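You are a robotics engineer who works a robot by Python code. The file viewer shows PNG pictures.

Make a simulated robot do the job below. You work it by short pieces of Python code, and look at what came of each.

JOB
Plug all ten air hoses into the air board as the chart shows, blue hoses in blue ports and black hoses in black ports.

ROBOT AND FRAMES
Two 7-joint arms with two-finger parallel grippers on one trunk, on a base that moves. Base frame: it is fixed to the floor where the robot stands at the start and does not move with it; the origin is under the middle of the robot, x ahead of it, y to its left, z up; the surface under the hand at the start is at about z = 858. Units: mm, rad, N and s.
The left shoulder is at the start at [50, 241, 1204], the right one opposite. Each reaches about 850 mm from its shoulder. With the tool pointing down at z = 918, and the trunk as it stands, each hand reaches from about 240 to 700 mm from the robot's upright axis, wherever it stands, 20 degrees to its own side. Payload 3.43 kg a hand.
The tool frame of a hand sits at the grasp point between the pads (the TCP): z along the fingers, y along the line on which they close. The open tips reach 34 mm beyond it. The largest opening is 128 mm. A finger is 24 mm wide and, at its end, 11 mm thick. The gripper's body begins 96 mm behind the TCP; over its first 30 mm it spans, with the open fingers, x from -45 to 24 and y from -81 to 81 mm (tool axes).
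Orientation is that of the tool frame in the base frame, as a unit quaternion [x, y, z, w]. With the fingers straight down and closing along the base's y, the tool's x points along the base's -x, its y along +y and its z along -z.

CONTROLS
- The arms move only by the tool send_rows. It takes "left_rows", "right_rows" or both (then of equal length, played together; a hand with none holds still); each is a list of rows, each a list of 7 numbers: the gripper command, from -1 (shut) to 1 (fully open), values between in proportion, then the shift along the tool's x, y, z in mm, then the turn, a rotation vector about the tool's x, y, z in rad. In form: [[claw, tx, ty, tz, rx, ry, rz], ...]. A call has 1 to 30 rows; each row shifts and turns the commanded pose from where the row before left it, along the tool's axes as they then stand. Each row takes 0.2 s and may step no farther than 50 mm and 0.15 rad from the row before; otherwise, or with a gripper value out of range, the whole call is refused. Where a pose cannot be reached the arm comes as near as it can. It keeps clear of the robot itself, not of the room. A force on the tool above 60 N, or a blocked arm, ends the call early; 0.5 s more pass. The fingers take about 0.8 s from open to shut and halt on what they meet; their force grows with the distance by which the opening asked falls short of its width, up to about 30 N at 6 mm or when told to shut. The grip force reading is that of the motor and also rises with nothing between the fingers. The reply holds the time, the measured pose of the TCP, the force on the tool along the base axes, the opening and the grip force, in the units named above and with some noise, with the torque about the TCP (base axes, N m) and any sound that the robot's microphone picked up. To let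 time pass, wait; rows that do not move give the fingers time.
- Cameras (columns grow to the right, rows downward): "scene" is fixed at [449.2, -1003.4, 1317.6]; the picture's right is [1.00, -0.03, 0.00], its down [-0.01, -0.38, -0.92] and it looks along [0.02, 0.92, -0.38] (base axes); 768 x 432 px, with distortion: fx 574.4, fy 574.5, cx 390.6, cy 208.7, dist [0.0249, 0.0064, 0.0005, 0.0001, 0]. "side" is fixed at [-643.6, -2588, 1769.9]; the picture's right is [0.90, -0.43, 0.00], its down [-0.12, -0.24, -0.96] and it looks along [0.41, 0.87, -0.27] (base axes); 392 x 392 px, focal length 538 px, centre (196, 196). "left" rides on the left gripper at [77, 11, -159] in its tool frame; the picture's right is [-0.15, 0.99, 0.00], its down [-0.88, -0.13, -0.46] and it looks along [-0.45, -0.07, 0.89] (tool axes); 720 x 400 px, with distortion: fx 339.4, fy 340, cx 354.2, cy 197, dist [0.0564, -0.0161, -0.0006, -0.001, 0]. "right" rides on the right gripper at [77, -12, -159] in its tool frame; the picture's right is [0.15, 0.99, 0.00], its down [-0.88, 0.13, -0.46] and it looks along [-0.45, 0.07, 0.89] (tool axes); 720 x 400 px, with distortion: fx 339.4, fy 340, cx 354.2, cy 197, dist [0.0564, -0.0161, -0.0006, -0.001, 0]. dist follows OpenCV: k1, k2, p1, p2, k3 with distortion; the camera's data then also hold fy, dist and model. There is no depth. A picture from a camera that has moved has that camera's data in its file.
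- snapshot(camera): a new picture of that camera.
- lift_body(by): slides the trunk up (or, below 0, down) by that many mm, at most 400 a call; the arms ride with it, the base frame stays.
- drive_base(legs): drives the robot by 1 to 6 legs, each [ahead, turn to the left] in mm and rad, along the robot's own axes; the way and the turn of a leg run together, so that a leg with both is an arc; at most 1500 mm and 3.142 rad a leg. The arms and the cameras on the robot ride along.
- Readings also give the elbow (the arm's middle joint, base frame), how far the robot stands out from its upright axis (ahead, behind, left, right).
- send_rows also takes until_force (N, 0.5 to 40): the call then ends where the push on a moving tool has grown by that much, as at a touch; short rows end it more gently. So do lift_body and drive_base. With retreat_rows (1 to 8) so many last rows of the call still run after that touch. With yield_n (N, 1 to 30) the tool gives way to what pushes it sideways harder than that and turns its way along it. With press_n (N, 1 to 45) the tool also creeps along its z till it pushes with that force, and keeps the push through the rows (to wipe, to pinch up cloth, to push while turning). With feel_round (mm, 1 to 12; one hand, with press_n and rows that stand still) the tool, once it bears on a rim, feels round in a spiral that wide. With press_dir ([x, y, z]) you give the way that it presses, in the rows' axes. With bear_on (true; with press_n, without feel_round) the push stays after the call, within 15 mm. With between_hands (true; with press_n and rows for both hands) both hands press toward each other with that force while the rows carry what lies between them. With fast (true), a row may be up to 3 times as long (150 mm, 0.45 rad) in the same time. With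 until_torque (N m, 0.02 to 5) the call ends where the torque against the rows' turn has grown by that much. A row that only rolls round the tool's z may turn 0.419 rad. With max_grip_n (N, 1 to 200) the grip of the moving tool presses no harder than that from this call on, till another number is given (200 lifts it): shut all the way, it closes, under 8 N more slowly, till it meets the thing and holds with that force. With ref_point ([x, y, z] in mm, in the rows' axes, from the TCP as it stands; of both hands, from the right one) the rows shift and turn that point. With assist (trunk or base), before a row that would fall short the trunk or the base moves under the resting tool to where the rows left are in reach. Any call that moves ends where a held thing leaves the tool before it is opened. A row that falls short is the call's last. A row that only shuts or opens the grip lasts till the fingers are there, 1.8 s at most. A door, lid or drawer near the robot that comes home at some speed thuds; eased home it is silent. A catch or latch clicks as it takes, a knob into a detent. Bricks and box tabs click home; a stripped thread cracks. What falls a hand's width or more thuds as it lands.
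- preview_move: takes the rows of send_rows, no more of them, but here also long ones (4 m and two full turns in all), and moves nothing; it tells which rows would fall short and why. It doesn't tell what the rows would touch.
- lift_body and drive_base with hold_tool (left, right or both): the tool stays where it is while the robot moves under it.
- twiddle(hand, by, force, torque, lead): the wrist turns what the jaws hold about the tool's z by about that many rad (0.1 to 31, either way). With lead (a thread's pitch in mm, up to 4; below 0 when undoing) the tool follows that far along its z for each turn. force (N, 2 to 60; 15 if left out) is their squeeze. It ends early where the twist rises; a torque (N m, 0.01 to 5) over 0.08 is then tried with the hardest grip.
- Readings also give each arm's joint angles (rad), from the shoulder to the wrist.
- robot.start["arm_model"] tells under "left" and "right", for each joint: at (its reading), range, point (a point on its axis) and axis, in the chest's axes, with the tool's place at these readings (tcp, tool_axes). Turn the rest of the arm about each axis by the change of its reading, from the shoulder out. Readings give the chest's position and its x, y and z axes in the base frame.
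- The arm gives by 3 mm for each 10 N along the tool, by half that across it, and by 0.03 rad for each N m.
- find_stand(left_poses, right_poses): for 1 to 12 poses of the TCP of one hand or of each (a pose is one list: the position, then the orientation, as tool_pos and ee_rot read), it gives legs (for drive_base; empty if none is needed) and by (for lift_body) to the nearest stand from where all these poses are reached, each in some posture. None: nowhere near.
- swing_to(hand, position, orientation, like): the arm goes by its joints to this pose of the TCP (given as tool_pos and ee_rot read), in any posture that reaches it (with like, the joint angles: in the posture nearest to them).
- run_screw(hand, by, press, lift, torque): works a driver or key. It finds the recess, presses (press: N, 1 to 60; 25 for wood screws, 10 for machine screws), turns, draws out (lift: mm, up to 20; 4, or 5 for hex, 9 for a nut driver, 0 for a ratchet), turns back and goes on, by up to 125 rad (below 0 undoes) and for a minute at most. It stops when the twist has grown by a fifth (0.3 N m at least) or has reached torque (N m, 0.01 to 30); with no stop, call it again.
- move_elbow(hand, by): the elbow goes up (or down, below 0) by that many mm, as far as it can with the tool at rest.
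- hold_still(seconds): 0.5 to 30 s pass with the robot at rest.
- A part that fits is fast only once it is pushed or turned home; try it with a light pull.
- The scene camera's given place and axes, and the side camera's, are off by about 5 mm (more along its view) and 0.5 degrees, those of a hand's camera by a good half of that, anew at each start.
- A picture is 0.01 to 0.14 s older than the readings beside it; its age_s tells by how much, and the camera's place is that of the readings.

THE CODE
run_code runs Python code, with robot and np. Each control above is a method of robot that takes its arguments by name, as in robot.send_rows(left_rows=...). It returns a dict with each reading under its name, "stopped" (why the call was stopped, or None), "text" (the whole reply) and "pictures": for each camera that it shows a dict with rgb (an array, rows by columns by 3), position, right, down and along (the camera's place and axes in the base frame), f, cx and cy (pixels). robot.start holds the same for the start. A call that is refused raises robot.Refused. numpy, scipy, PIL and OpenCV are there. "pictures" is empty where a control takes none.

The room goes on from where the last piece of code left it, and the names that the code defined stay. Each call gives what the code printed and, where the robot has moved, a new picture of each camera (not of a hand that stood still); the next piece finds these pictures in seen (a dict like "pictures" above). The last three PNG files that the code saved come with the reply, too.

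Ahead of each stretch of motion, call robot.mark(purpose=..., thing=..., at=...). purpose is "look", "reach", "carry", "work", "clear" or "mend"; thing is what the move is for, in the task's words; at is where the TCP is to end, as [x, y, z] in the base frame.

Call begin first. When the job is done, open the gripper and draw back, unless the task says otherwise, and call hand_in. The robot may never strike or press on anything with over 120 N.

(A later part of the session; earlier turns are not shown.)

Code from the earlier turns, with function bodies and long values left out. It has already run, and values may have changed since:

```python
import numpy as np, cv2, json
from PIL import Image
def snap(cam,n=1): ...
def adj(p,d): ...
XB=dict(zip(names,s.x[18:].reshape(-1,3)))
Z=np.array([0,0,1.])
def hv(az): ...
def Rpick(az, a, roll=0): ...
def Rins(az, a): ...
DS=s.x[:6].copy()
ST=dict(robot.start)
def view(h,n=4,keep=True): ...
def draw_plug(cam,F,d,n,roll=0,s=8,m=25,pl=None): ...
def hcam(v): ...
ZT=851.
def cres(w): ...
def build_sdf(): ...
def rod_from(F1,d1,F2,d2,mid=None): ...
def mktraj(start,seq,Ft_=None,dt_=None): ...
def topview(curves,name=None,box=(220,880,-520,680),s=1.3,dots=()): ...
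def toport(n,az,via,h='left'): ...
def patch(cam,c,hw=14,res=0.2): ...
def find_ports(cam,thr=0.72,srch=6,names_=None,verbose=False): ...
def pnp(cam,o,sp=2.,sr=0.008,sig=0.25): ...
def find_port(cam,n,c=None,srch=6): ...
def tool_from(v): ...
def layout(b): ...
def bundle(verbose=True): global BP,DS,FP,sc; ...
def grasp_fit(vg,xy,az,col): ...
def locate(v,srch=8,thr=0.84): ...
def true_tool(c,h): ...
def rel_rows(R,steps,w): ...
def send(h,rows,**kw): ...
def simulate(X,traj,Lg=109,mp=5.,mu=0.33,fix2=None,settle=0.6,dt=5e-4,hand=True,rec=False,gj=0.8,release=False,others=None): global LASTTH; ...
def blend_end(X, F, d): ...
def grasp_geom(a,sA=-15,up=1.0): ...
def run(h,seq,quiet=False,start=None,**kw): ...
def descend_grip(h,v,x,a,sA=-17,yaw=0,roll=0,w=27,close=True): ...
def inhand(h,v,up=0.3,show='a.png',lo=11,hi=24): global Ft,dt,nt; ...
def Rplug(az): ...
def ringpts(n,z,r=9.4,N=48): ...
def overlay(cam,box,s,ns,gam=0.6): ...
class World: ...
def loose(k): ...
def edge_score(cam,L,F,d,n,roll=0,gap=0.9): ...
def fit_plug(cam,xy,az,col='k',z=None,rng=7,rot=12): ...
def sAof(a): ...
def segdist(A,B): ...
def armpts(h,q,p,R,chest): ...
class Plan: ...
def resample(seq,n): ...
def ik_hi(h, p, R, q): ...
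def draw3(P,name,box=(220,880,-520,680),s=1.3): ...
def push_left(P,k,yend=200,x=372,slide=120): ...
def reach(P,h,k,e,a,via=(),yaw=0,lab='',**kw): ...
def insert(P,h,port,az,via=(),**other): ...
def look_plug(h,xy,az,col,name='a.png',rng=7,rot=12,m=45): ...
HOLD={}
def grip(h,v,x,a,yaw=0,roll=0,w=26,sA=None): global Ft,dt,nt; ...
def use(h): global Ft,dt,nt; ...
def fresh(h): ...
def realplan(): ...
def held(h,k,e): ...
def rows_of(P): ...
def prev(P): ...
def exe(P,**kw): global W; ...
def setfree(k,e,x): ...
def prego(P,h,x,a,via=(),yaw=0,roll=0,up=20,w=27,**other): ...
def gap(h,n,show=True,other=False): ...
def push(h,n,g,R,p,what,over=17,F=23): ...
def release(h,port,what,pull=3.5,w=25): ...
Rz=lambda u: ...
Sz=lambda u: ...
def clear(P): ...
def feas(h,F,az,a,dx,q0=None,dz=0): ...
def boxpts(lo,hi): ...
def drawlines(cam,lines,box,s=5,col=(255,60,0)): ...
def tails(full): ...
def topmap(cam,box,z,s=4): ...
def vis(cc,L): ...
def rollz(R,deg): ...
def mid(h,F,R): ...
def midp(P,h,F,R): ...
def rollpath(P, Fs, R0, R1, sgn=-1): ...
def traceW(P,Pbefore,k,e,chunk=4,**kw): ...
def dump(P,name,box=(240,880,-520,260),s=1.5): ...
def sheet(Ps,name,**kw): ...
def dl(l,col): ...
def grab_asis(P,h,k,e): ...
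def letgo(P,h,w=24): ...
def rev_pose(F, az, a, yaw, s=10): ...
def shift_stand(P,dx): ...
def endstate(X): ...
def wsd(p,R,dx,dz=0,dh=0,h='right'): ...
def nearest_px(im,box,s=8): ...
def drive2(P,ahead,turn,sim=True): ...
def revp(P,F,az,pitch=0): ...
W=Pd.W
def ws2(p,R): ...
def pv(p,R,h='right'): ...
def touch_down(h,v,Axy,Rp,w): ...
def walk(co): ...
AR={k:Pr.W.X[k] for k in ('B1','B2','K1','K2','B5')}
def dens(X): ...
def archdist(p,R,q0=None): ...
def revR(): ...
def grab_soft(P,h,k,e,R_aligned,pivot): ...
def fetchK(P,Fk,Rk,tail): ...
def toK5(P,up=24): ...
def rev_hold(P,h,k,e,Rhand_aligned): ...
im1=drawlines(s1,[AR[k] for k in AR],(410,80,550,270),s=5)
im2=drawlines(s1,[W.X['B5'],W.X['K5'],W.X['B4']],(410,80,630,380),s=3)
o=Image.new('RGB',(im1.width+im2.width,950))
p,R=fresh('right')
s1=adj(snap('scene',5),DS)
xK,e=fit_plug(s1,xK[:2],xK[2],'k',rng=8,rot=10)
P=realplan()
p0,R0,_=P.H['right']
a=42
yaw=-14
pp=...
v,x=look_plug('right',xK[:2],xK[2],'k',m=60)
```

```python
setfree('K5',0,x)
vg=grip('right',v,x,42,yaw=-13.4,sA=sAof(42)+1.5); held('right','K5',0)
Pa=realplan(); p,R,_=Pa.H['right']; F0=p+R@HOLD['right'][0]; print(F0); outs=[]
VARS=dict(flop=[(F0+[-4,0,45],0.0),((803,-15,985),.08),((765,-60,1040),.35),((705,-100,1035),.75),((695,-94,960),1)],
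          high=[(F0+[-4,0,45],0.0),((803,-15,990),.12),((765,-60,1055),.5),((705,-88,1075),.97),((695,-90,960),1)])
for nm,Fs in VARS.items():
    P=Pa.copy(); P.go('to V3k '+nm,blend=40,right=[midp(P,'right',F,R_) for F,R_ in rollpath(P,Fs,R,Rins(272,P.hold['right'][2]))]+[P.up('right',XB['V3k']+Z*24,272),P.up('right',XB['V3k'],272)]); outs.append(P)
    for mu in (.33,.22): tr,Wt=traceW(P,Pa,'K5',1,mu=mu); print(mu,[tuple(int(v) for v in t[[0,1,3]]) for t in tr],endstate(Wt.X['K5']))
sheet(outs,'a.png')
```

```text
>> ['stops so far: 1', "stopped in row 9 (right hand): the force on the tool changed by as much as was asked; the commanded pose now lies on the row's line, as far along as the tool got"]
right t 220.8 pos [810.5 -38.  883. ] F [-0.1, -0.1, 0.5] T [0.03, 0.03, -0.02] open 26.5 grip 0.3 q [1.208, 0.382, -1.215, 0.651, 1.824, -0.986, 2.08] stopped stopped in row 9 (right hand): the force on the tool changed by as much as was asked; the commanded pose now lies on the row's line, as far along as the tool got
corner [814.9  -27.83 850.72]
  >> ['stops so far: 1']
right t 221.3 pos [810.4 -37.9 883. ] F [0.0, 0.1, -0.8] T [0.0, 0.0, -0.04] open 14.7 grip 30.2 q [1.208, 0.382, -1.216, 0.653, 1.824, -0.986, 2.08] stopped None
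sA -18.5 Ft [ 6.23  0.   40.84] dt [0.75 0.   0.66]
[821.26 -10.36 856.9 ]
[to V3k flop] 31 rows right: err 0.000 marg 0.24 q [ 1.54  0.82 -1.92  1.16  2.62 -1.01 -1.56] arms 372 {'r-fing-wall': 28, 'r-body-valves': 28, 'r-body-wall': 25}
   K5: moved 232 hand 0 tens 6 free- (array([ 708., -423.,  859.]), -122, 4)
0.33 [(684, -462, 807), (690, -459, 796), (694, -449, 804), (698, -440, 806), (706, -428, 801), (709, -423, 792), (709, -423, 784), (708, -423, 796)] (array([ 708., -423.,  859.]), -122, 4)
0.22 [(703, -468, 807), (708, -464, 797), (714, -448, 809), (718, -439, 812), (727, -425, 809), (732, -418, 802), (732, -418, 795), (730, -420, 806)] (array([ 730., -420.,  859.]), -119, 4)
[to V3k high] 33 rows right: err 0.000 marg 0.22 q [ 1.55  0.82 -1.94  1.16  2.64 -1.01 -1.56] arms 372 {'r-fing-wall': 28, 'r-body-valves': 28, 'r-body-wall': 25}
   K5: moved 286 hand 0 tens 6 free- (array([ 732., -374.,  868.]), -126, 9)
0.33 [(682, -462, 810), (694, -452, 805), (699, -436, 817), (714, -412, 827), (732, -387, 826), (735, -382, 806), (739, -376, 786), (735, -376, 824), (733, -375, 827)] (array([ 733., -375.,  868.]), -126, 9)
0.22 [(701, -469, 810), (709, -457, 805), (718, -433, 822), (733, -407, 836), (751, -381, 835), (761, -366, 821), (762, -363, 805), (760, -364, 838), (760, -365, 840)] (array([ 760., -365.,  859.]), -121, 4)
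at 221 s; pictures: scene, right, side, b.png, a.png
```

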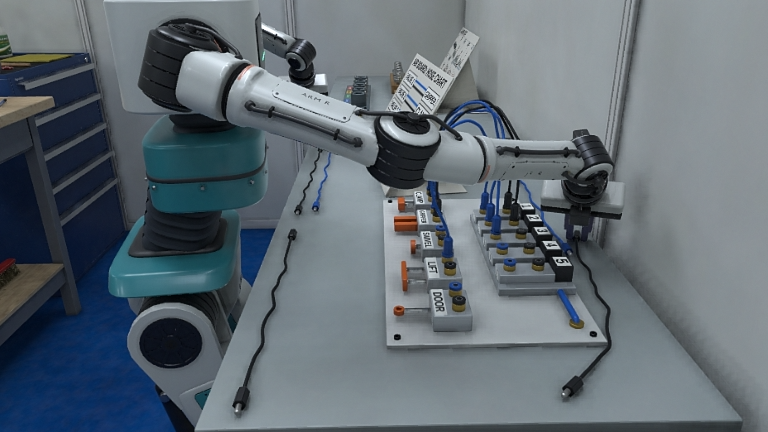

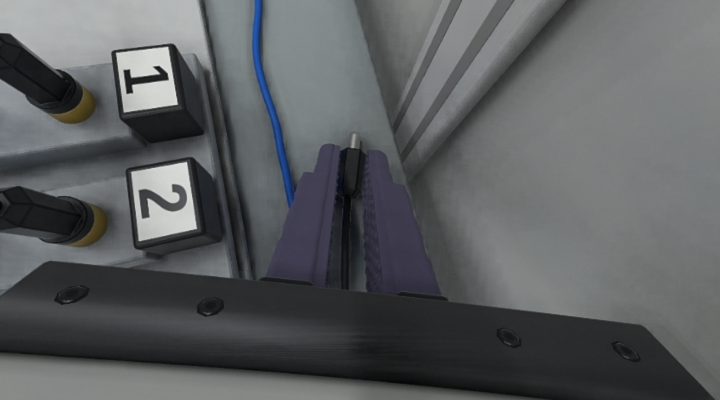

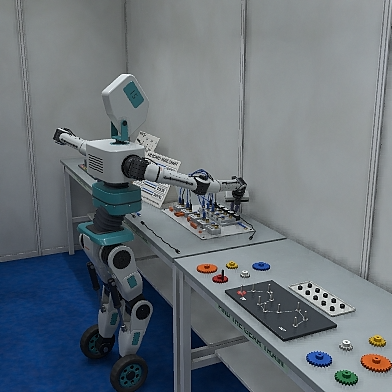

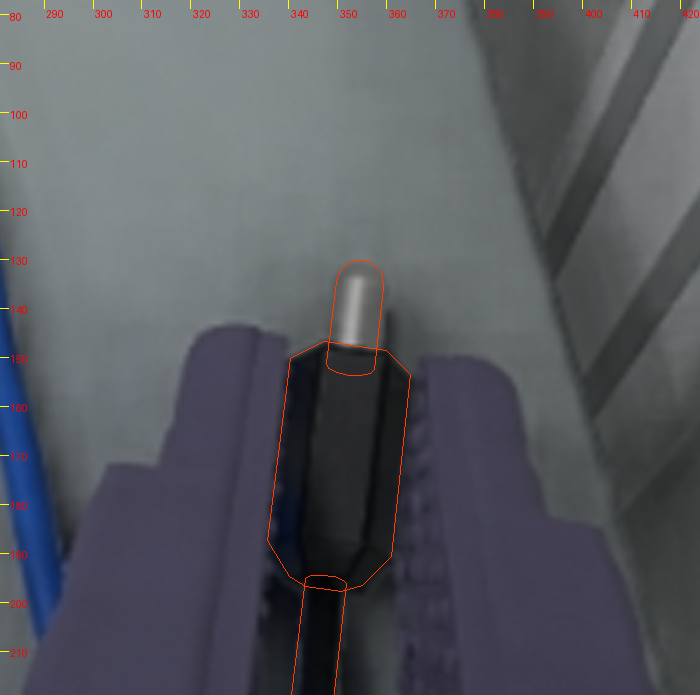

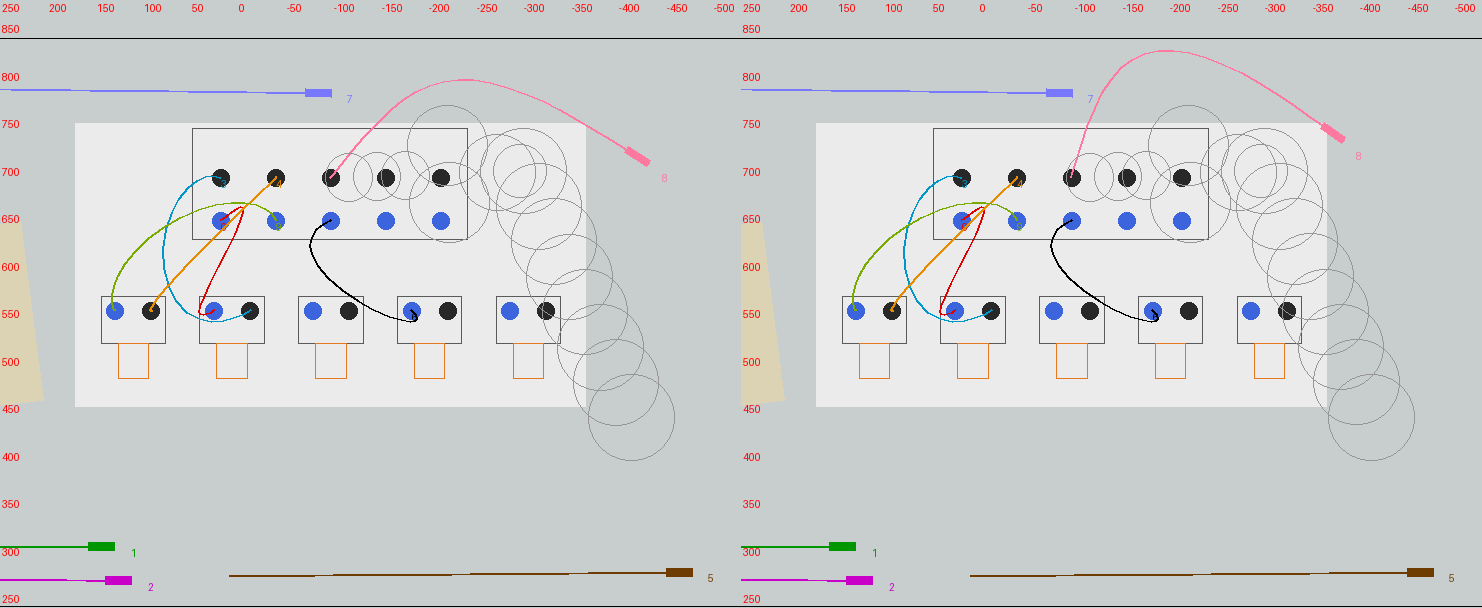

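```python
outs=[]
VARS=dict(low=[(F0+[-4,0,45],0.0),((803,-25,965),.12),((765,-70,995),.42),((710,-105,990),.78),((695,-94,950),1)],
          over=[(F0+[-4,0,45],0.0),((803,-22,975),.05),((750,-75,1010),.2),((670,-115,1005),.55),((685,-105,965),.95),((692,-92,945),1)],
          over2=[(F0+[-4,0,45],0.0),((803,-22,975),.05),((745,-85,1010),.2),((690,-135,1000),.6),((690,-115,965),.95),((692,-92,945),1)])
for nm,Fs in VARS.items():
    P=Pa.copy(); P.go('to V3k '+nm,blend=40,right=[midp(P,'right',F,R_) for F,R_ in rollpath(P,Fs,R,Rins(272,P.hold['right'][2]))]+[P.up('right',XB['V3k']+Z*24,272),P.up('right',XB['V3k'],272)]); outs.append(P)
    for mu in (.33,.22): tr,Wt=traceW(P,Pa,'K5',1,mu=mu); print(mu,[tuple(int(v) for v in t[[0,1,3]]) for t in tr],endstate(Wt.X['K5']))
sheet(outs,'a.png')
```

```text
[to V3k low] 30 rows right: err 0.000 marg 0.26 q [ 1.53  0.82 -1.9   1.16  2.6  -1.01 -1.55] arms 372 {'r-fing-wall': 28, 'r-body-valves': 28, 'r-body-wall': 25}
   K5: moved 195 hand 0 tens 6 free- (array([ 687., -452.,  857.]), -116, 1)
0.33 [(671, -464, 809), (673, -465, 807), (673, -465, 813), (678, -459, 810), (684, -452, 801), (686, -451, 780), (689, -452, 755), (688, -452, 765)] (array([ 688., -452.,  857.]), -115, 1)
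0.22 [(689, -473, 809), (690, -474, 806), (693, -469, 815), (700, -458, 817), (708, -449, 811), (710, -448, 791), (712, -449, 768), (712, -455, 773)] (array([ 712., -455.,  859.]), -112, 4)
[to V3k over] 31 rows right: err 0.000 marg 0.24 q [ 1.54  0.82 -1.92  1.16  2.62 -1.01 -1.56] arms 372 {'r-fing-wall': 28, 'r-body-valves': 28, 'r-body-wall': 25}
   K5: moved 230 hand 3 tens 6 free- (array([ 684., -472.,  858.]), -108, 2)
0.33 [(677, -464, 805), (674, -479, 782), (674, -479, 783), (675, -480, 769), (678, -481, 760), (682, -473, 756), (684, -472, 733), (684, -472, 740)] (array([ 684., -472.,  858.]), -108, 2)
0.22 [(696, -474, 805), (697, -488, 777), (696, -491, 777), (697, -491, 768), (701, -487, 763), (710, -468, 769), (713, -467, 750), (713, -474, 750)] (array([ 713., -474.,  858.]), -105, 2)
[to V3k over2] 31 rows right: err 0.000 marg 0.24 q [ 1.54  0.82 -1.92  1.16  2.63 -1.01 -1.56] arms 372 {'r-fing-wall': 28, 'r-body-valves': 28, 'r-body-wall': 25}
   K5: moved 226 hand 7 tens 6 free- (array([ 683., -481.,  858.]), -105, 2)
0.33 [(677, -464, 805), (671, -488, 780), (671, -489, 785), (671, -489, 785), (674, -490, 775), (678, -484, 763), (681, -482, 731), (682, -480, 733)] (array([ 682., -480.,  858.]), -106, 2)
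0.22 [(696, -474, 805), (696, -498, 774), (696, -503, 783), (695, -502, 783), (697, -501, 776), (710, -480, 778), (714, -479, 747), (715, -479, 744)] (array([ 715., -479.,  858.]), -101, 2)
at 221 s; pictures: a.png
```

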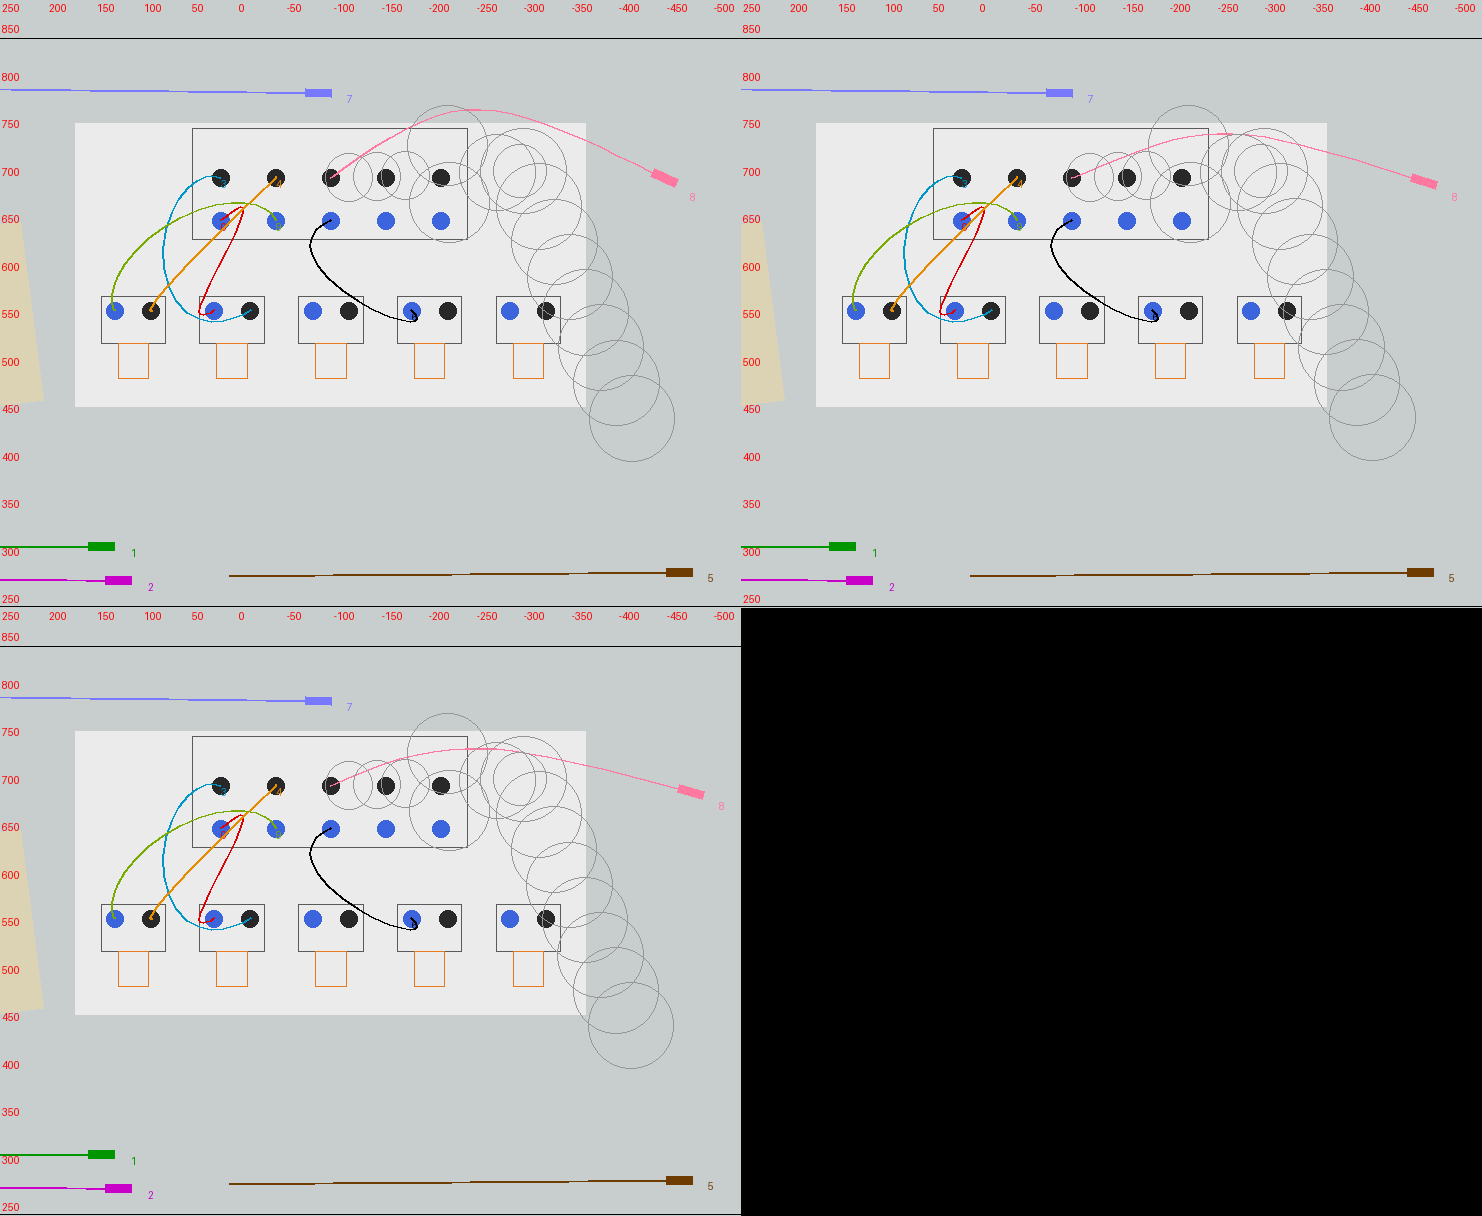

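```python
Fs=[(F0+[-4,0,45],0.0),((803,-24,968),.1),((760,-72,998),.36),((698,-108,992),.72),((693,-95,950),1)]
P=realplan(); P.go('to V3k',blend=40,right=[midp(P,'right',F,R_) for F,R_ in rollpath(P,Fs,P.H['right'][1],Rins(272,P.hold['right'][2]))]+[P.up('right',XB['V3k']+Z*24,272)])
robot.mark(purpose='carry',thing='third black hose to valve 3 black port',at=P.H['right'][0].tolist())
r=exe(P); v,c,p,R,g=gap('right','V3k')
```

```text
[to V3k] 30 rows right: err 0.000 marg 0.27 q [ 1.57  0.84 -1.89  1.19  2.59 -1.04 -1.5 ] arms 372 {'r-fing-wall': 28, 'r-body-valves': 28, 'r-body-wall': 25}
   K5: moved 202 hand 2 tens 6 free- (array([ 683., -463.,  859.]), -109, 3)
preview: every row is in reach
  >> ['stops so far: 1']
right t 227.8 pos [ 694.2 -115.3  957. ] F [-0.2, -0.4, 0.6] T [0.0, -0.01, 0.01] open 14.7 grip 29.7 q [1.012, 0.763, -0.874, 1.187, 1.89, -1.36, -1.234] stopped None
   off target [ 0.56 -0.61 -1.08] [0.36 0.24 0.06]
chest [98.5, 2.6, 1207.4]
face-port [ 0.54 -0.37 23.35] axis [-0.01  0.   -1.  ] ports ['SWb', 'SWk', 'V3k', 'V4b', 'V4k'] (array([-0.53,  0.95,  0.25]), np.float64(0.08))
at 228 s; pictures: scene, right, side, a.png
```

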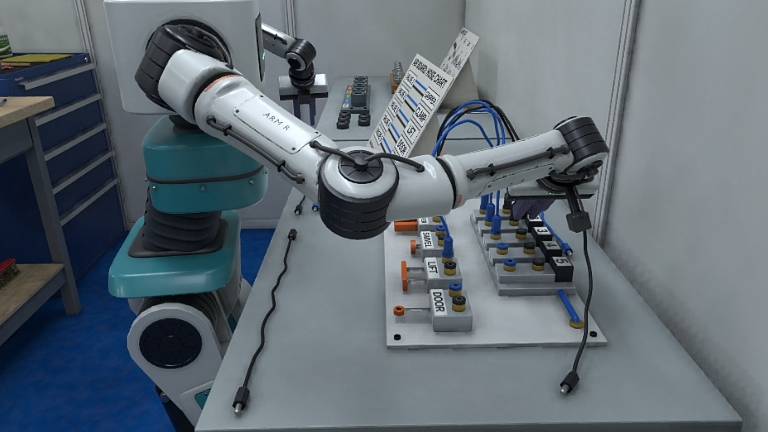

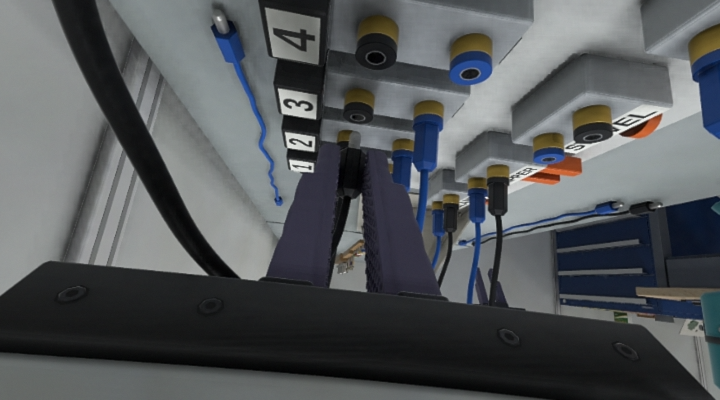

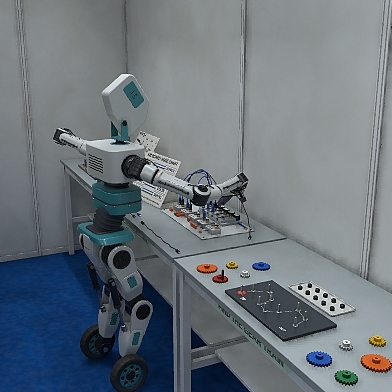

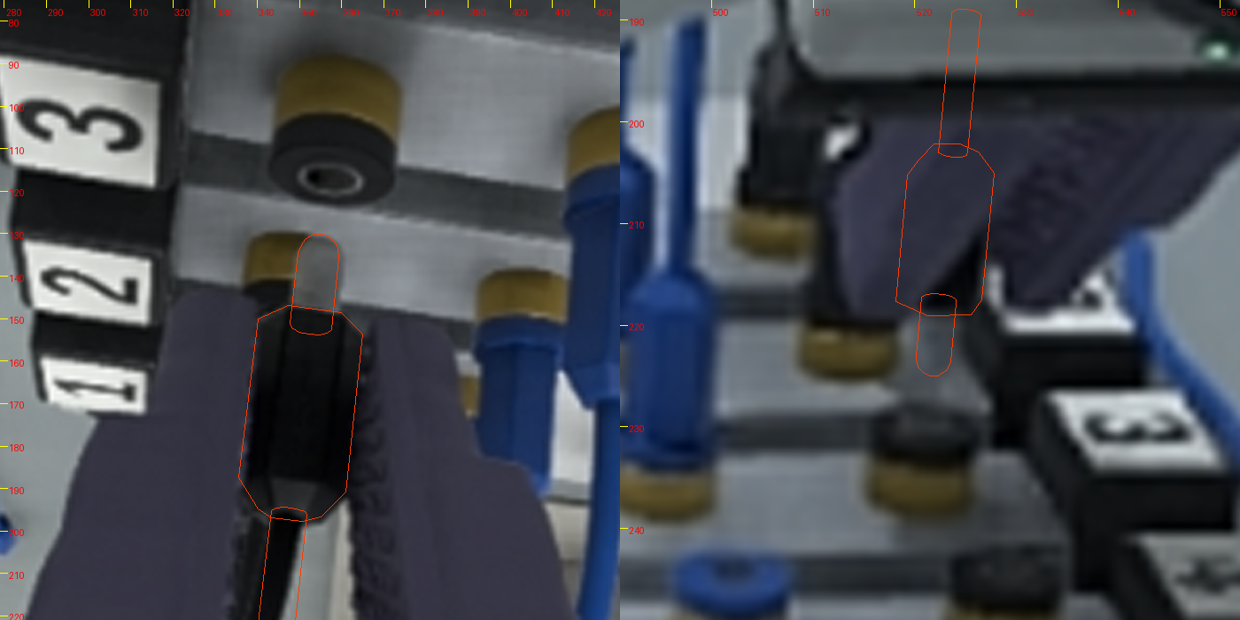

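```python
vV3k=v; cV3k=c
ok=push('right','V3k',g,R,p,'third black hose into valve 3 black port')
v,c,p,R,g=gap('right','V3k')
if ok: release('right','V3k','third black hose at valve 3',pull=4,w=24)
print(ST['right_elbow'])
```

```text
>> ['heard: snap', 'stops so far: 1', "stopped in row 12 (right hand): the force on the tool changed by as much as was asked; the commanded pose now lies on the row's line, as far along as the tool got"]
right t 231.0 pos [ 692.4 -114.2  932.8] F [-4.3, -1.3, 2.6] T [-0.03, 0.13, 0.1] open 14.7 grip 30.1 q [0.96, 0.737, -0.852, 1.133, 1.901, -1.346, -1.316] stopped stopped in row 12 (right hand): the force on the tool changed by as much as was asked; the commanded pose now lies on the row's line, as far along as the tool got
face-port [ 0.16  0.38 -0.62] axis [-0.    0.03 -1.  ] ports ['SWb', 'SWk', 'V4b', 'V4k', 'V5b'] (array([-0.53, -0.34,  0.81]), np.float64(0.19))
  >> ['stops so far: 1']
right t 231.4 pos [ 692.3 -113.9  933.1] F [-2.4, -0.4, -6.1] T [-0.13, 0.05, 0.03] open 14.7 grip 30.2 q [0.96, 0.742, -0.853, 1.148, 1.892, -1.342, -1.302] stopped None
   pull -6.1 rose -0.9
  >> ['stops so far: 1']
right t 232.8 pos [ 694.  -114.5  933.7] F [-0.5, 0.3, -0.1] T [0.0, 0.02, -0.02] open 23.6 grip 0.0 q [0.963, 0.738, -0.853, 1.143, 1.89, -1.344, -1.302] stopped None
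[419.6, -391.8, 1075.7]
at 233 s; pictures: scene, right, side, a.png
```

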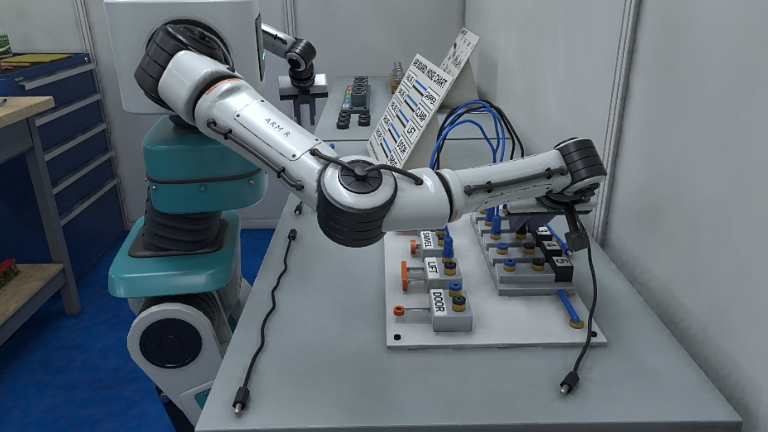

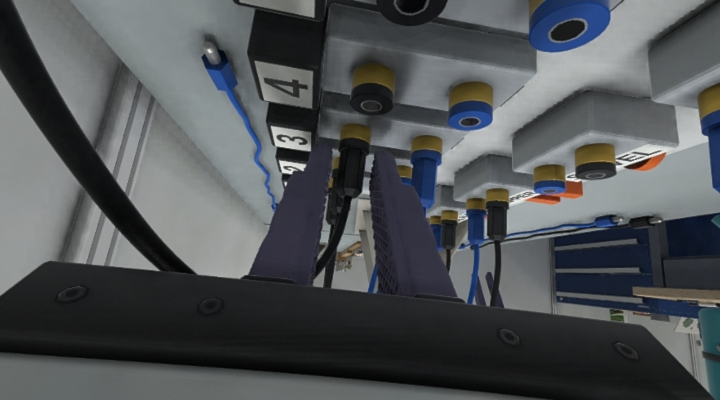

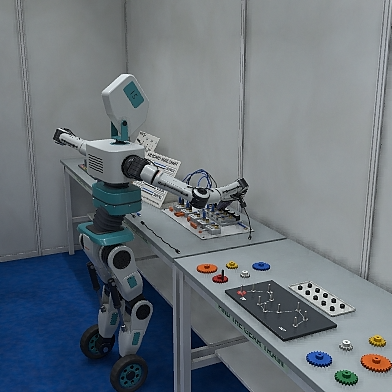

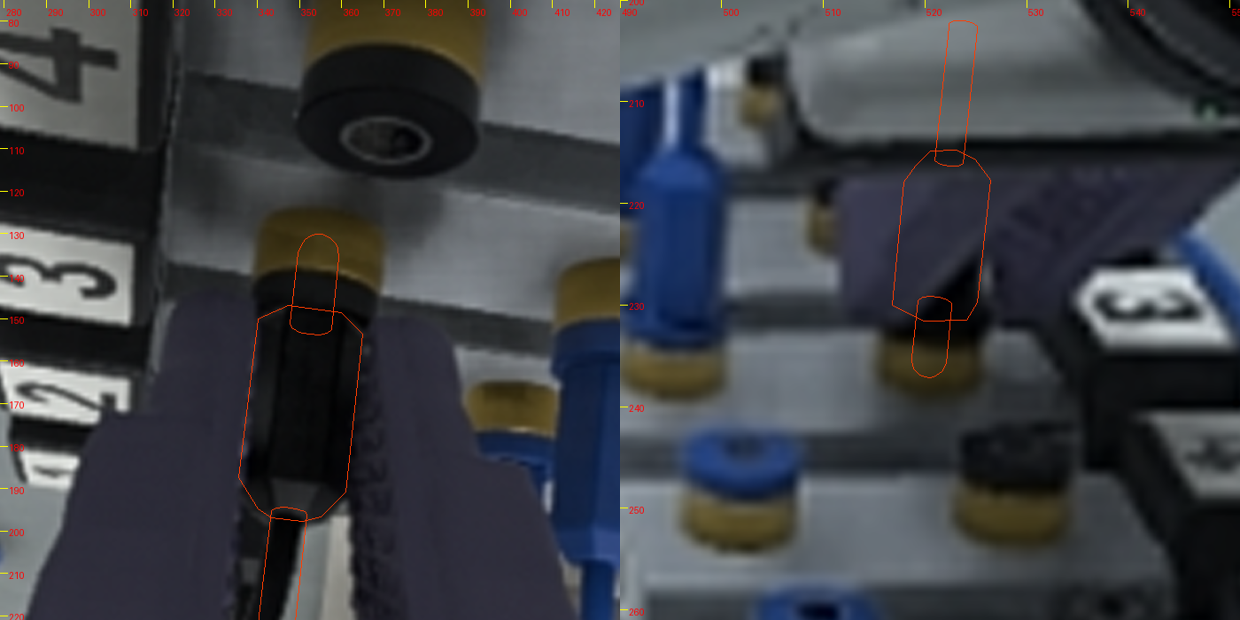

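```python
s1=adj(snap('scene',5),DS); F1,az1=realplan().plug_of('K5',1); print(F1,az1)
x,e=fit_plug(s1,[660,-455],240,'k',rng=14,rot=18); print(x,e); draw_plug(s1,np.r_[x[:2],ZT+6.5],hv(x[2]),Z,m=25).save('a.png')
setfree('K5',1,x)
drawlines(s1,[W.X['K5']],(470,160,660,410),s=4).save('b.png')
P=realplan()
pp=prego(P,'right',x,40,yaw=8,via=[P.back('right',65,30),((690,-290,1055),Rpick(268,0),26)],up=24); prev(P)
print(ws2(pp,P.H['right'][1]))
```

```text
[ 683.1  -462.75  858.6 ] 251.1057080127596
[ 667.48 -449.15  237.53] 0.7532520395130957
[pre] 17 rows right: err 0.000 marg 0.26 q [ 1.52  0.62 -1.98  0.82  1.35 -1.72 -0.78] arms 372 {}
   K5: moved 23 hand 15 tens 3 free- (array([ 671., -469.,  858.]), -113, 2)
preview: every row is in reach
581.0771722074776
at 233 s; pictures: scene, side, a.png, b.png
```

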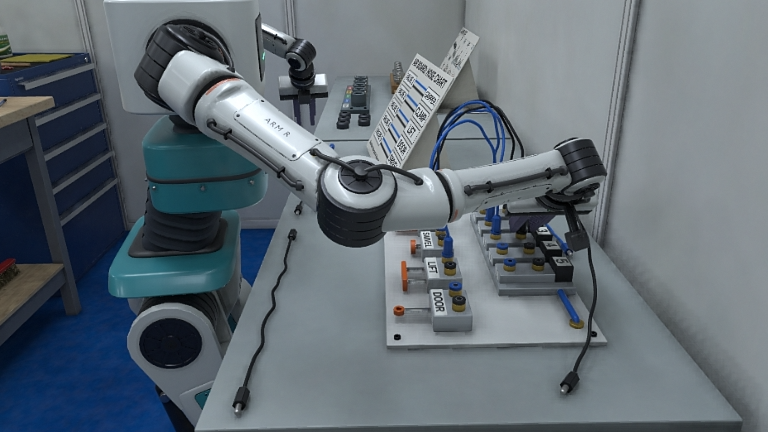

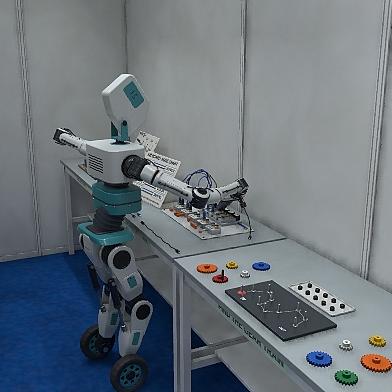

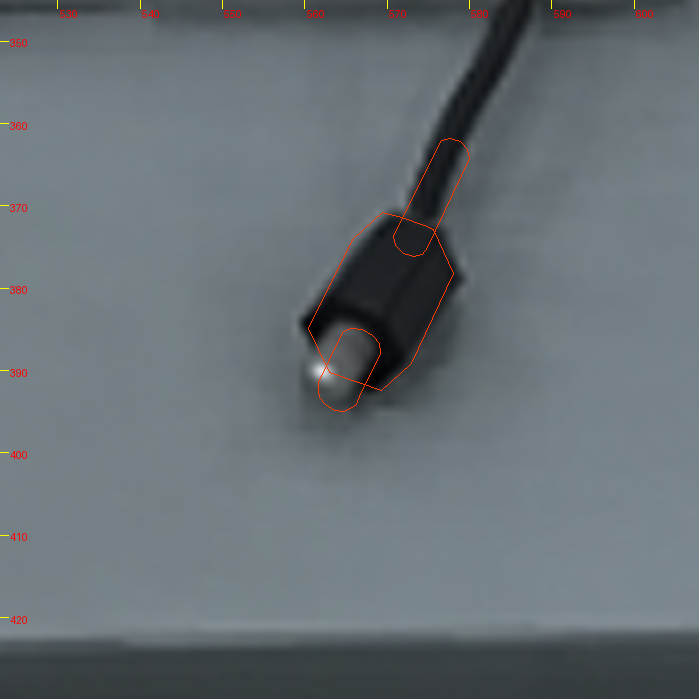

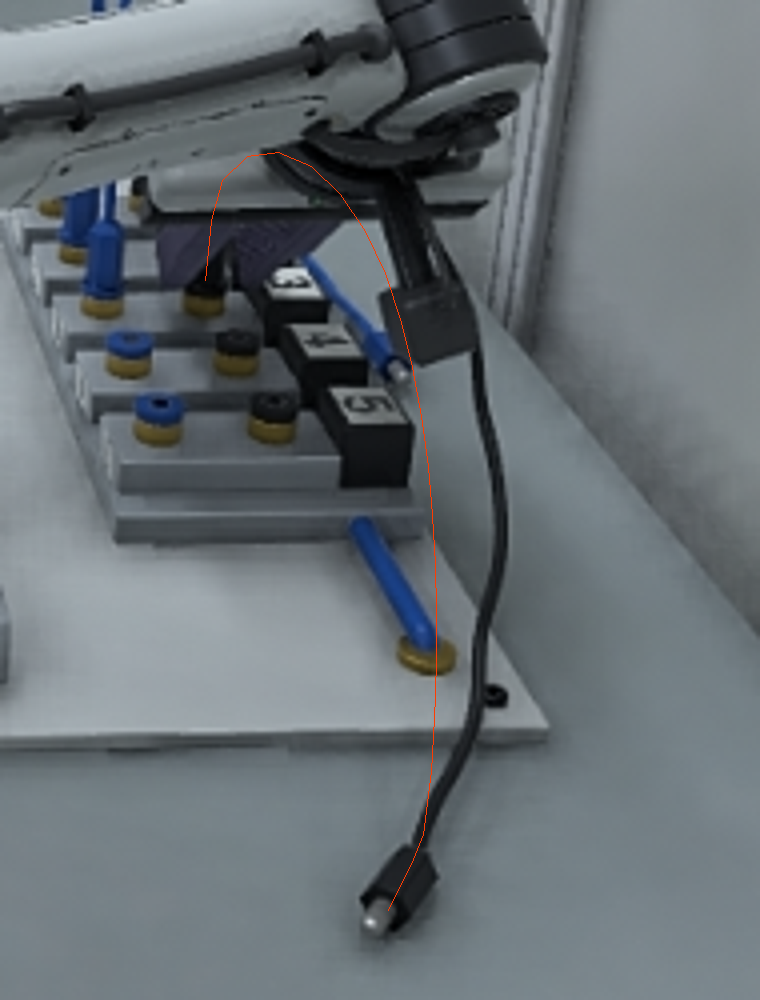

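```python
P=realplan(); pb,Rb,_=P.back('right',50,42)
pp=prego(P,'right',x,40,yaw=7,via=[(pb+[-6,0,0],Rb,26),((680,-290,1055),Rpick(266,0),26)],up=24)
robot.mark(purpose='reach',thing='third black hose, free plug',at=pp.tolist())
r=exe(P); v,x=look_plug('right',x[:2],x[2],'k',rng=10,rot=15)
s1=adj(snap('scene',5),DS); draw_plug(s1,np.r_[x[:2],ZT+6.5],hv(x[2]),Z,m=25).save('b.png')
```

```text
[pre] 17 rows right: err 0.000 marg 0.25 q [ 1.51  0.61 -1.98  0.79  1.35 -1.72 -0.78] arms 372 {}
   K5: moved 24 hand 17 tens 2 free- (array([ 672., -471.,  858.]), -111, 2)
preview: every row is in reach
  >> ['stops so far: 1']
right t 236.9 pos [ 683.5 -419.4  910.3] F [0.6, 0.8, 0.5] T [0.0, 0.03, 0.01] open 29.4 grip 0.0 q [1.326, 0.644, -1.489, 0.798, 0.976, -1.866, -0.838] stopped None
   off target [0.12 1.99 2.36] [ 0.54 -0.18 -0.24]
chest [97.6, 3.0, 1210.6]
plug [ 667.6  -447.96  237.36] score 0.69
at 237 s; pictures: scene, right, side, a.png, b.png
```

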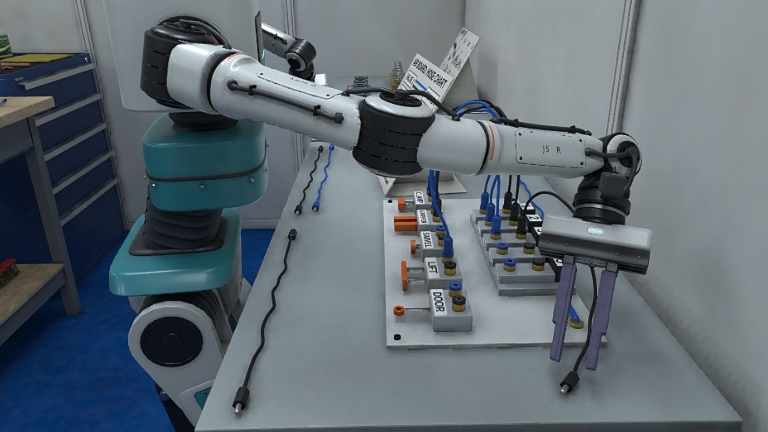

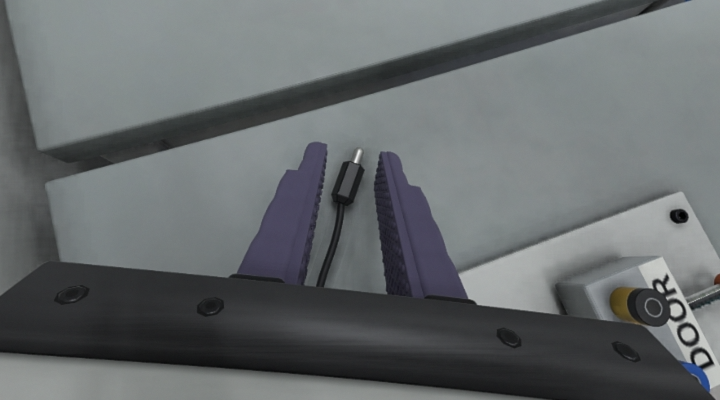

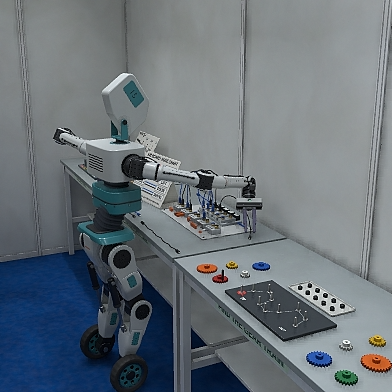

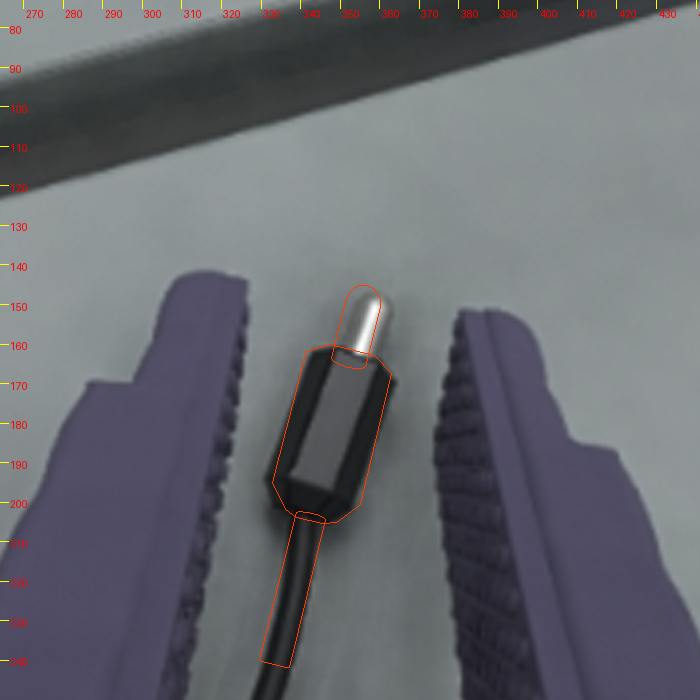

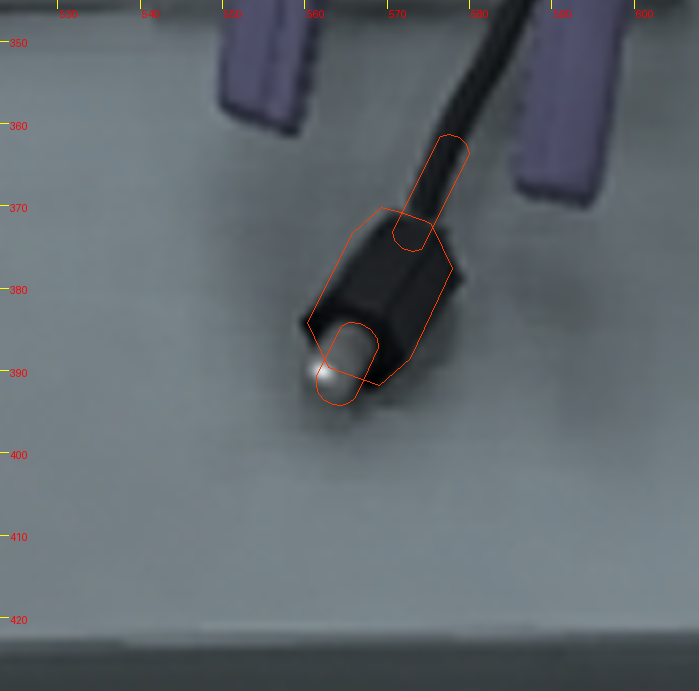

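```python
x=np.array([x[0]-0.6,x[1]+0.4,233.0]); draw_plug(hcam(v),np.r_[x[:2],ZT+6.5],hv(x[2]),Z,m=45).save('a.png'); setfree('K5',1,x)
vg=grip('right',v,x,40,yaw=10,sA=sAof(40)+0.3,w=27); held('right','K5',1)
```

```text
>> ['stops so far: 1', "stopped in row 9 (right hand): the force on the tool changed by as much as was asked; the commanded pose now lies on the row's line, as far along as the tool got"]
right t 239.1 pos [ 683.6 -419.9  884.7] F [0.3, 0.9, -0.1] T [-0.02, 0.0, 0.0] open 26.8 grip 0.3 q [1.285, 0.583, -1.489, 0.682, 0.96, -1.808, -0.848] stopped stopped in row 9 (right hand): the force on the tool changed by as much as was asked; the commanded pose now lies on the row's line, as far along as the tool got
corner [ 679.19 -431.41  849.89]
  >> ['stops so far: 1']
right t 239.9 pos [ 683.8 -419.9  884.9] F [0.2, 0.0, 0.3] T [0.05, -0.03, 0.02] open 14.8 grip 29.7 q [1.286, 0.576, -1.487, 0.667, 0.96, -1.808, -0.848] stopped None
sA -22.2 Ft [ 9.28  0.   42.67] dt [0.77 0.   0.64]
at 240 s; pictures: scene, right, side, a.png, b.png
```

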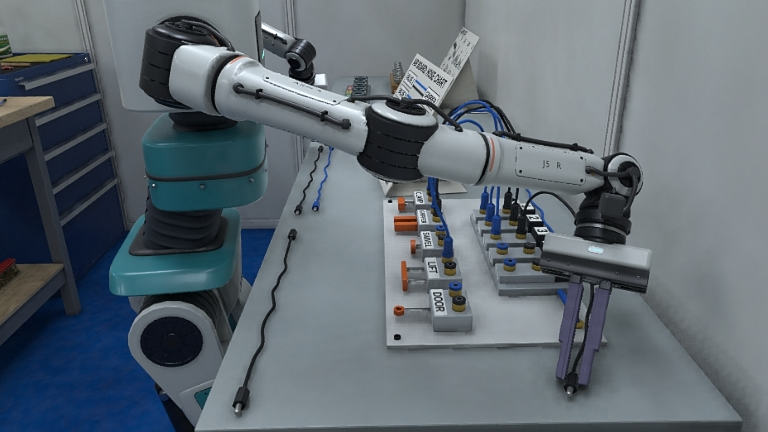

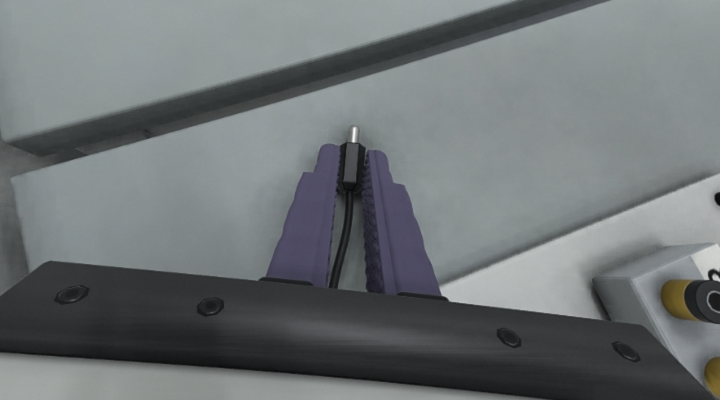

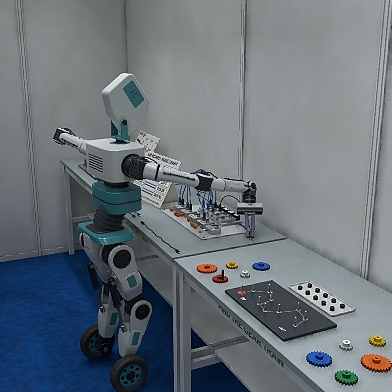

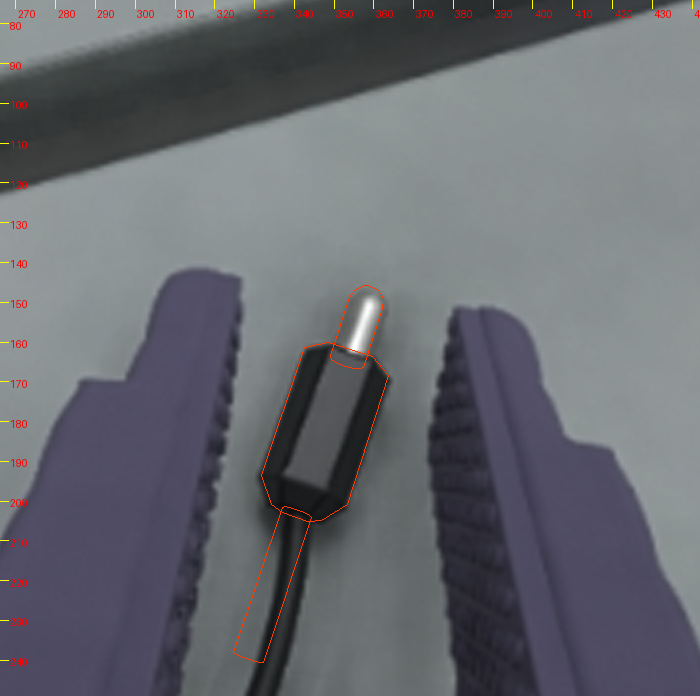

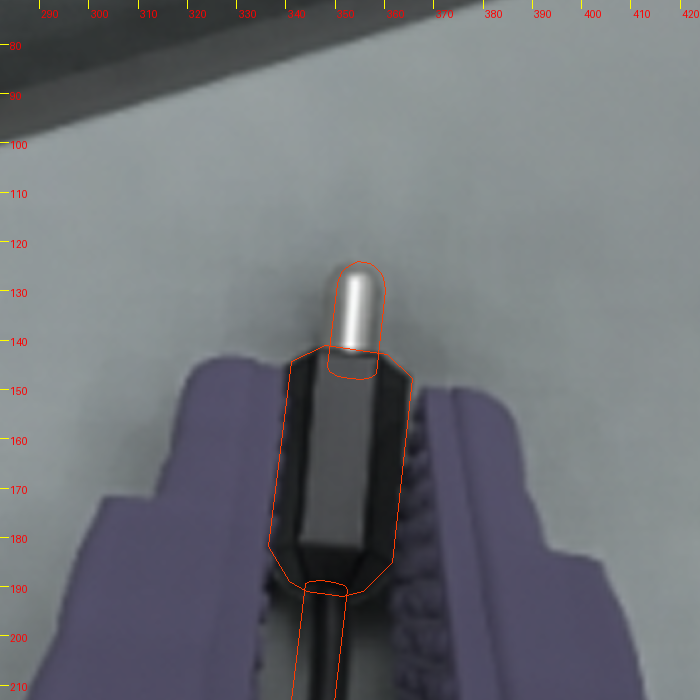

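```python
Ft_,dt_,nt_=HOLD['right']; Ft_=Ft_+[0,-0.35,0]; dt_=dt_+[0,-0.025,0]; dt_/=np.linalg.norm(dt_); HOLD['right']=(Ft_,dt_,nt_)
azi=244; P=realplan(); F1,az1=P.plug_of('K5',1)
P.go('to LIk',blend=40,right=[P.tilt('right',F1+Z*40+[0,8,0],243,5),P.tilt('right',(635,-390,965),244,48),P.up('right',(580,-290,985),azi),P.up('right',(556,-220,945),azi),P.up('right',XB['LIk']+Z*24,azi)])
robot.mark(purpose='carry',thing='third black hose to the lift black port',at=P.H['right'][0].tolist())
r=exe(P); v,c,p,R,g=gap('right','LIk'); print(ST['right_elbow'])
```

```text
[to LIk] 17 rows right: err 0.000 marg 0.19 q [ 1.67  1.71 -2.01  2.09  2.13 -0.63 -1.01] arms 372 {}
   K5: moved 301 hand 0 tens 0 twist -104
preview: every row is in reach
  >> ['stops so far: 1']
right t 243.7 pos [ 540.1 -234.7  963.2] F [0.3, 0.5, -0.8] T [-0.01, -0.01, 0.01] open 14.7 grip 30.2 q [0.89, 1.71, -1.262, 2.101, 2.276, -0.571, -1.094] stopped None
   off target [-0.89  0.52  2.43] [0.21 0.33 0.3 ]
chest [97.1, 0.8, 1201.6]
face-port [ 0.63 -0.99 25.25] axis [ 0.02 -0.01 -1.  ] ports ['DOb', 'LIk', 'SWb', 'V4b', 'V5b', 'V5k'] (array([-1.18,  0.39, -0.36]), np.float64(0.21))
[220.7, -539.1, 1221.4]
at 244 s; pictures: scene, right, side, a.png
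```

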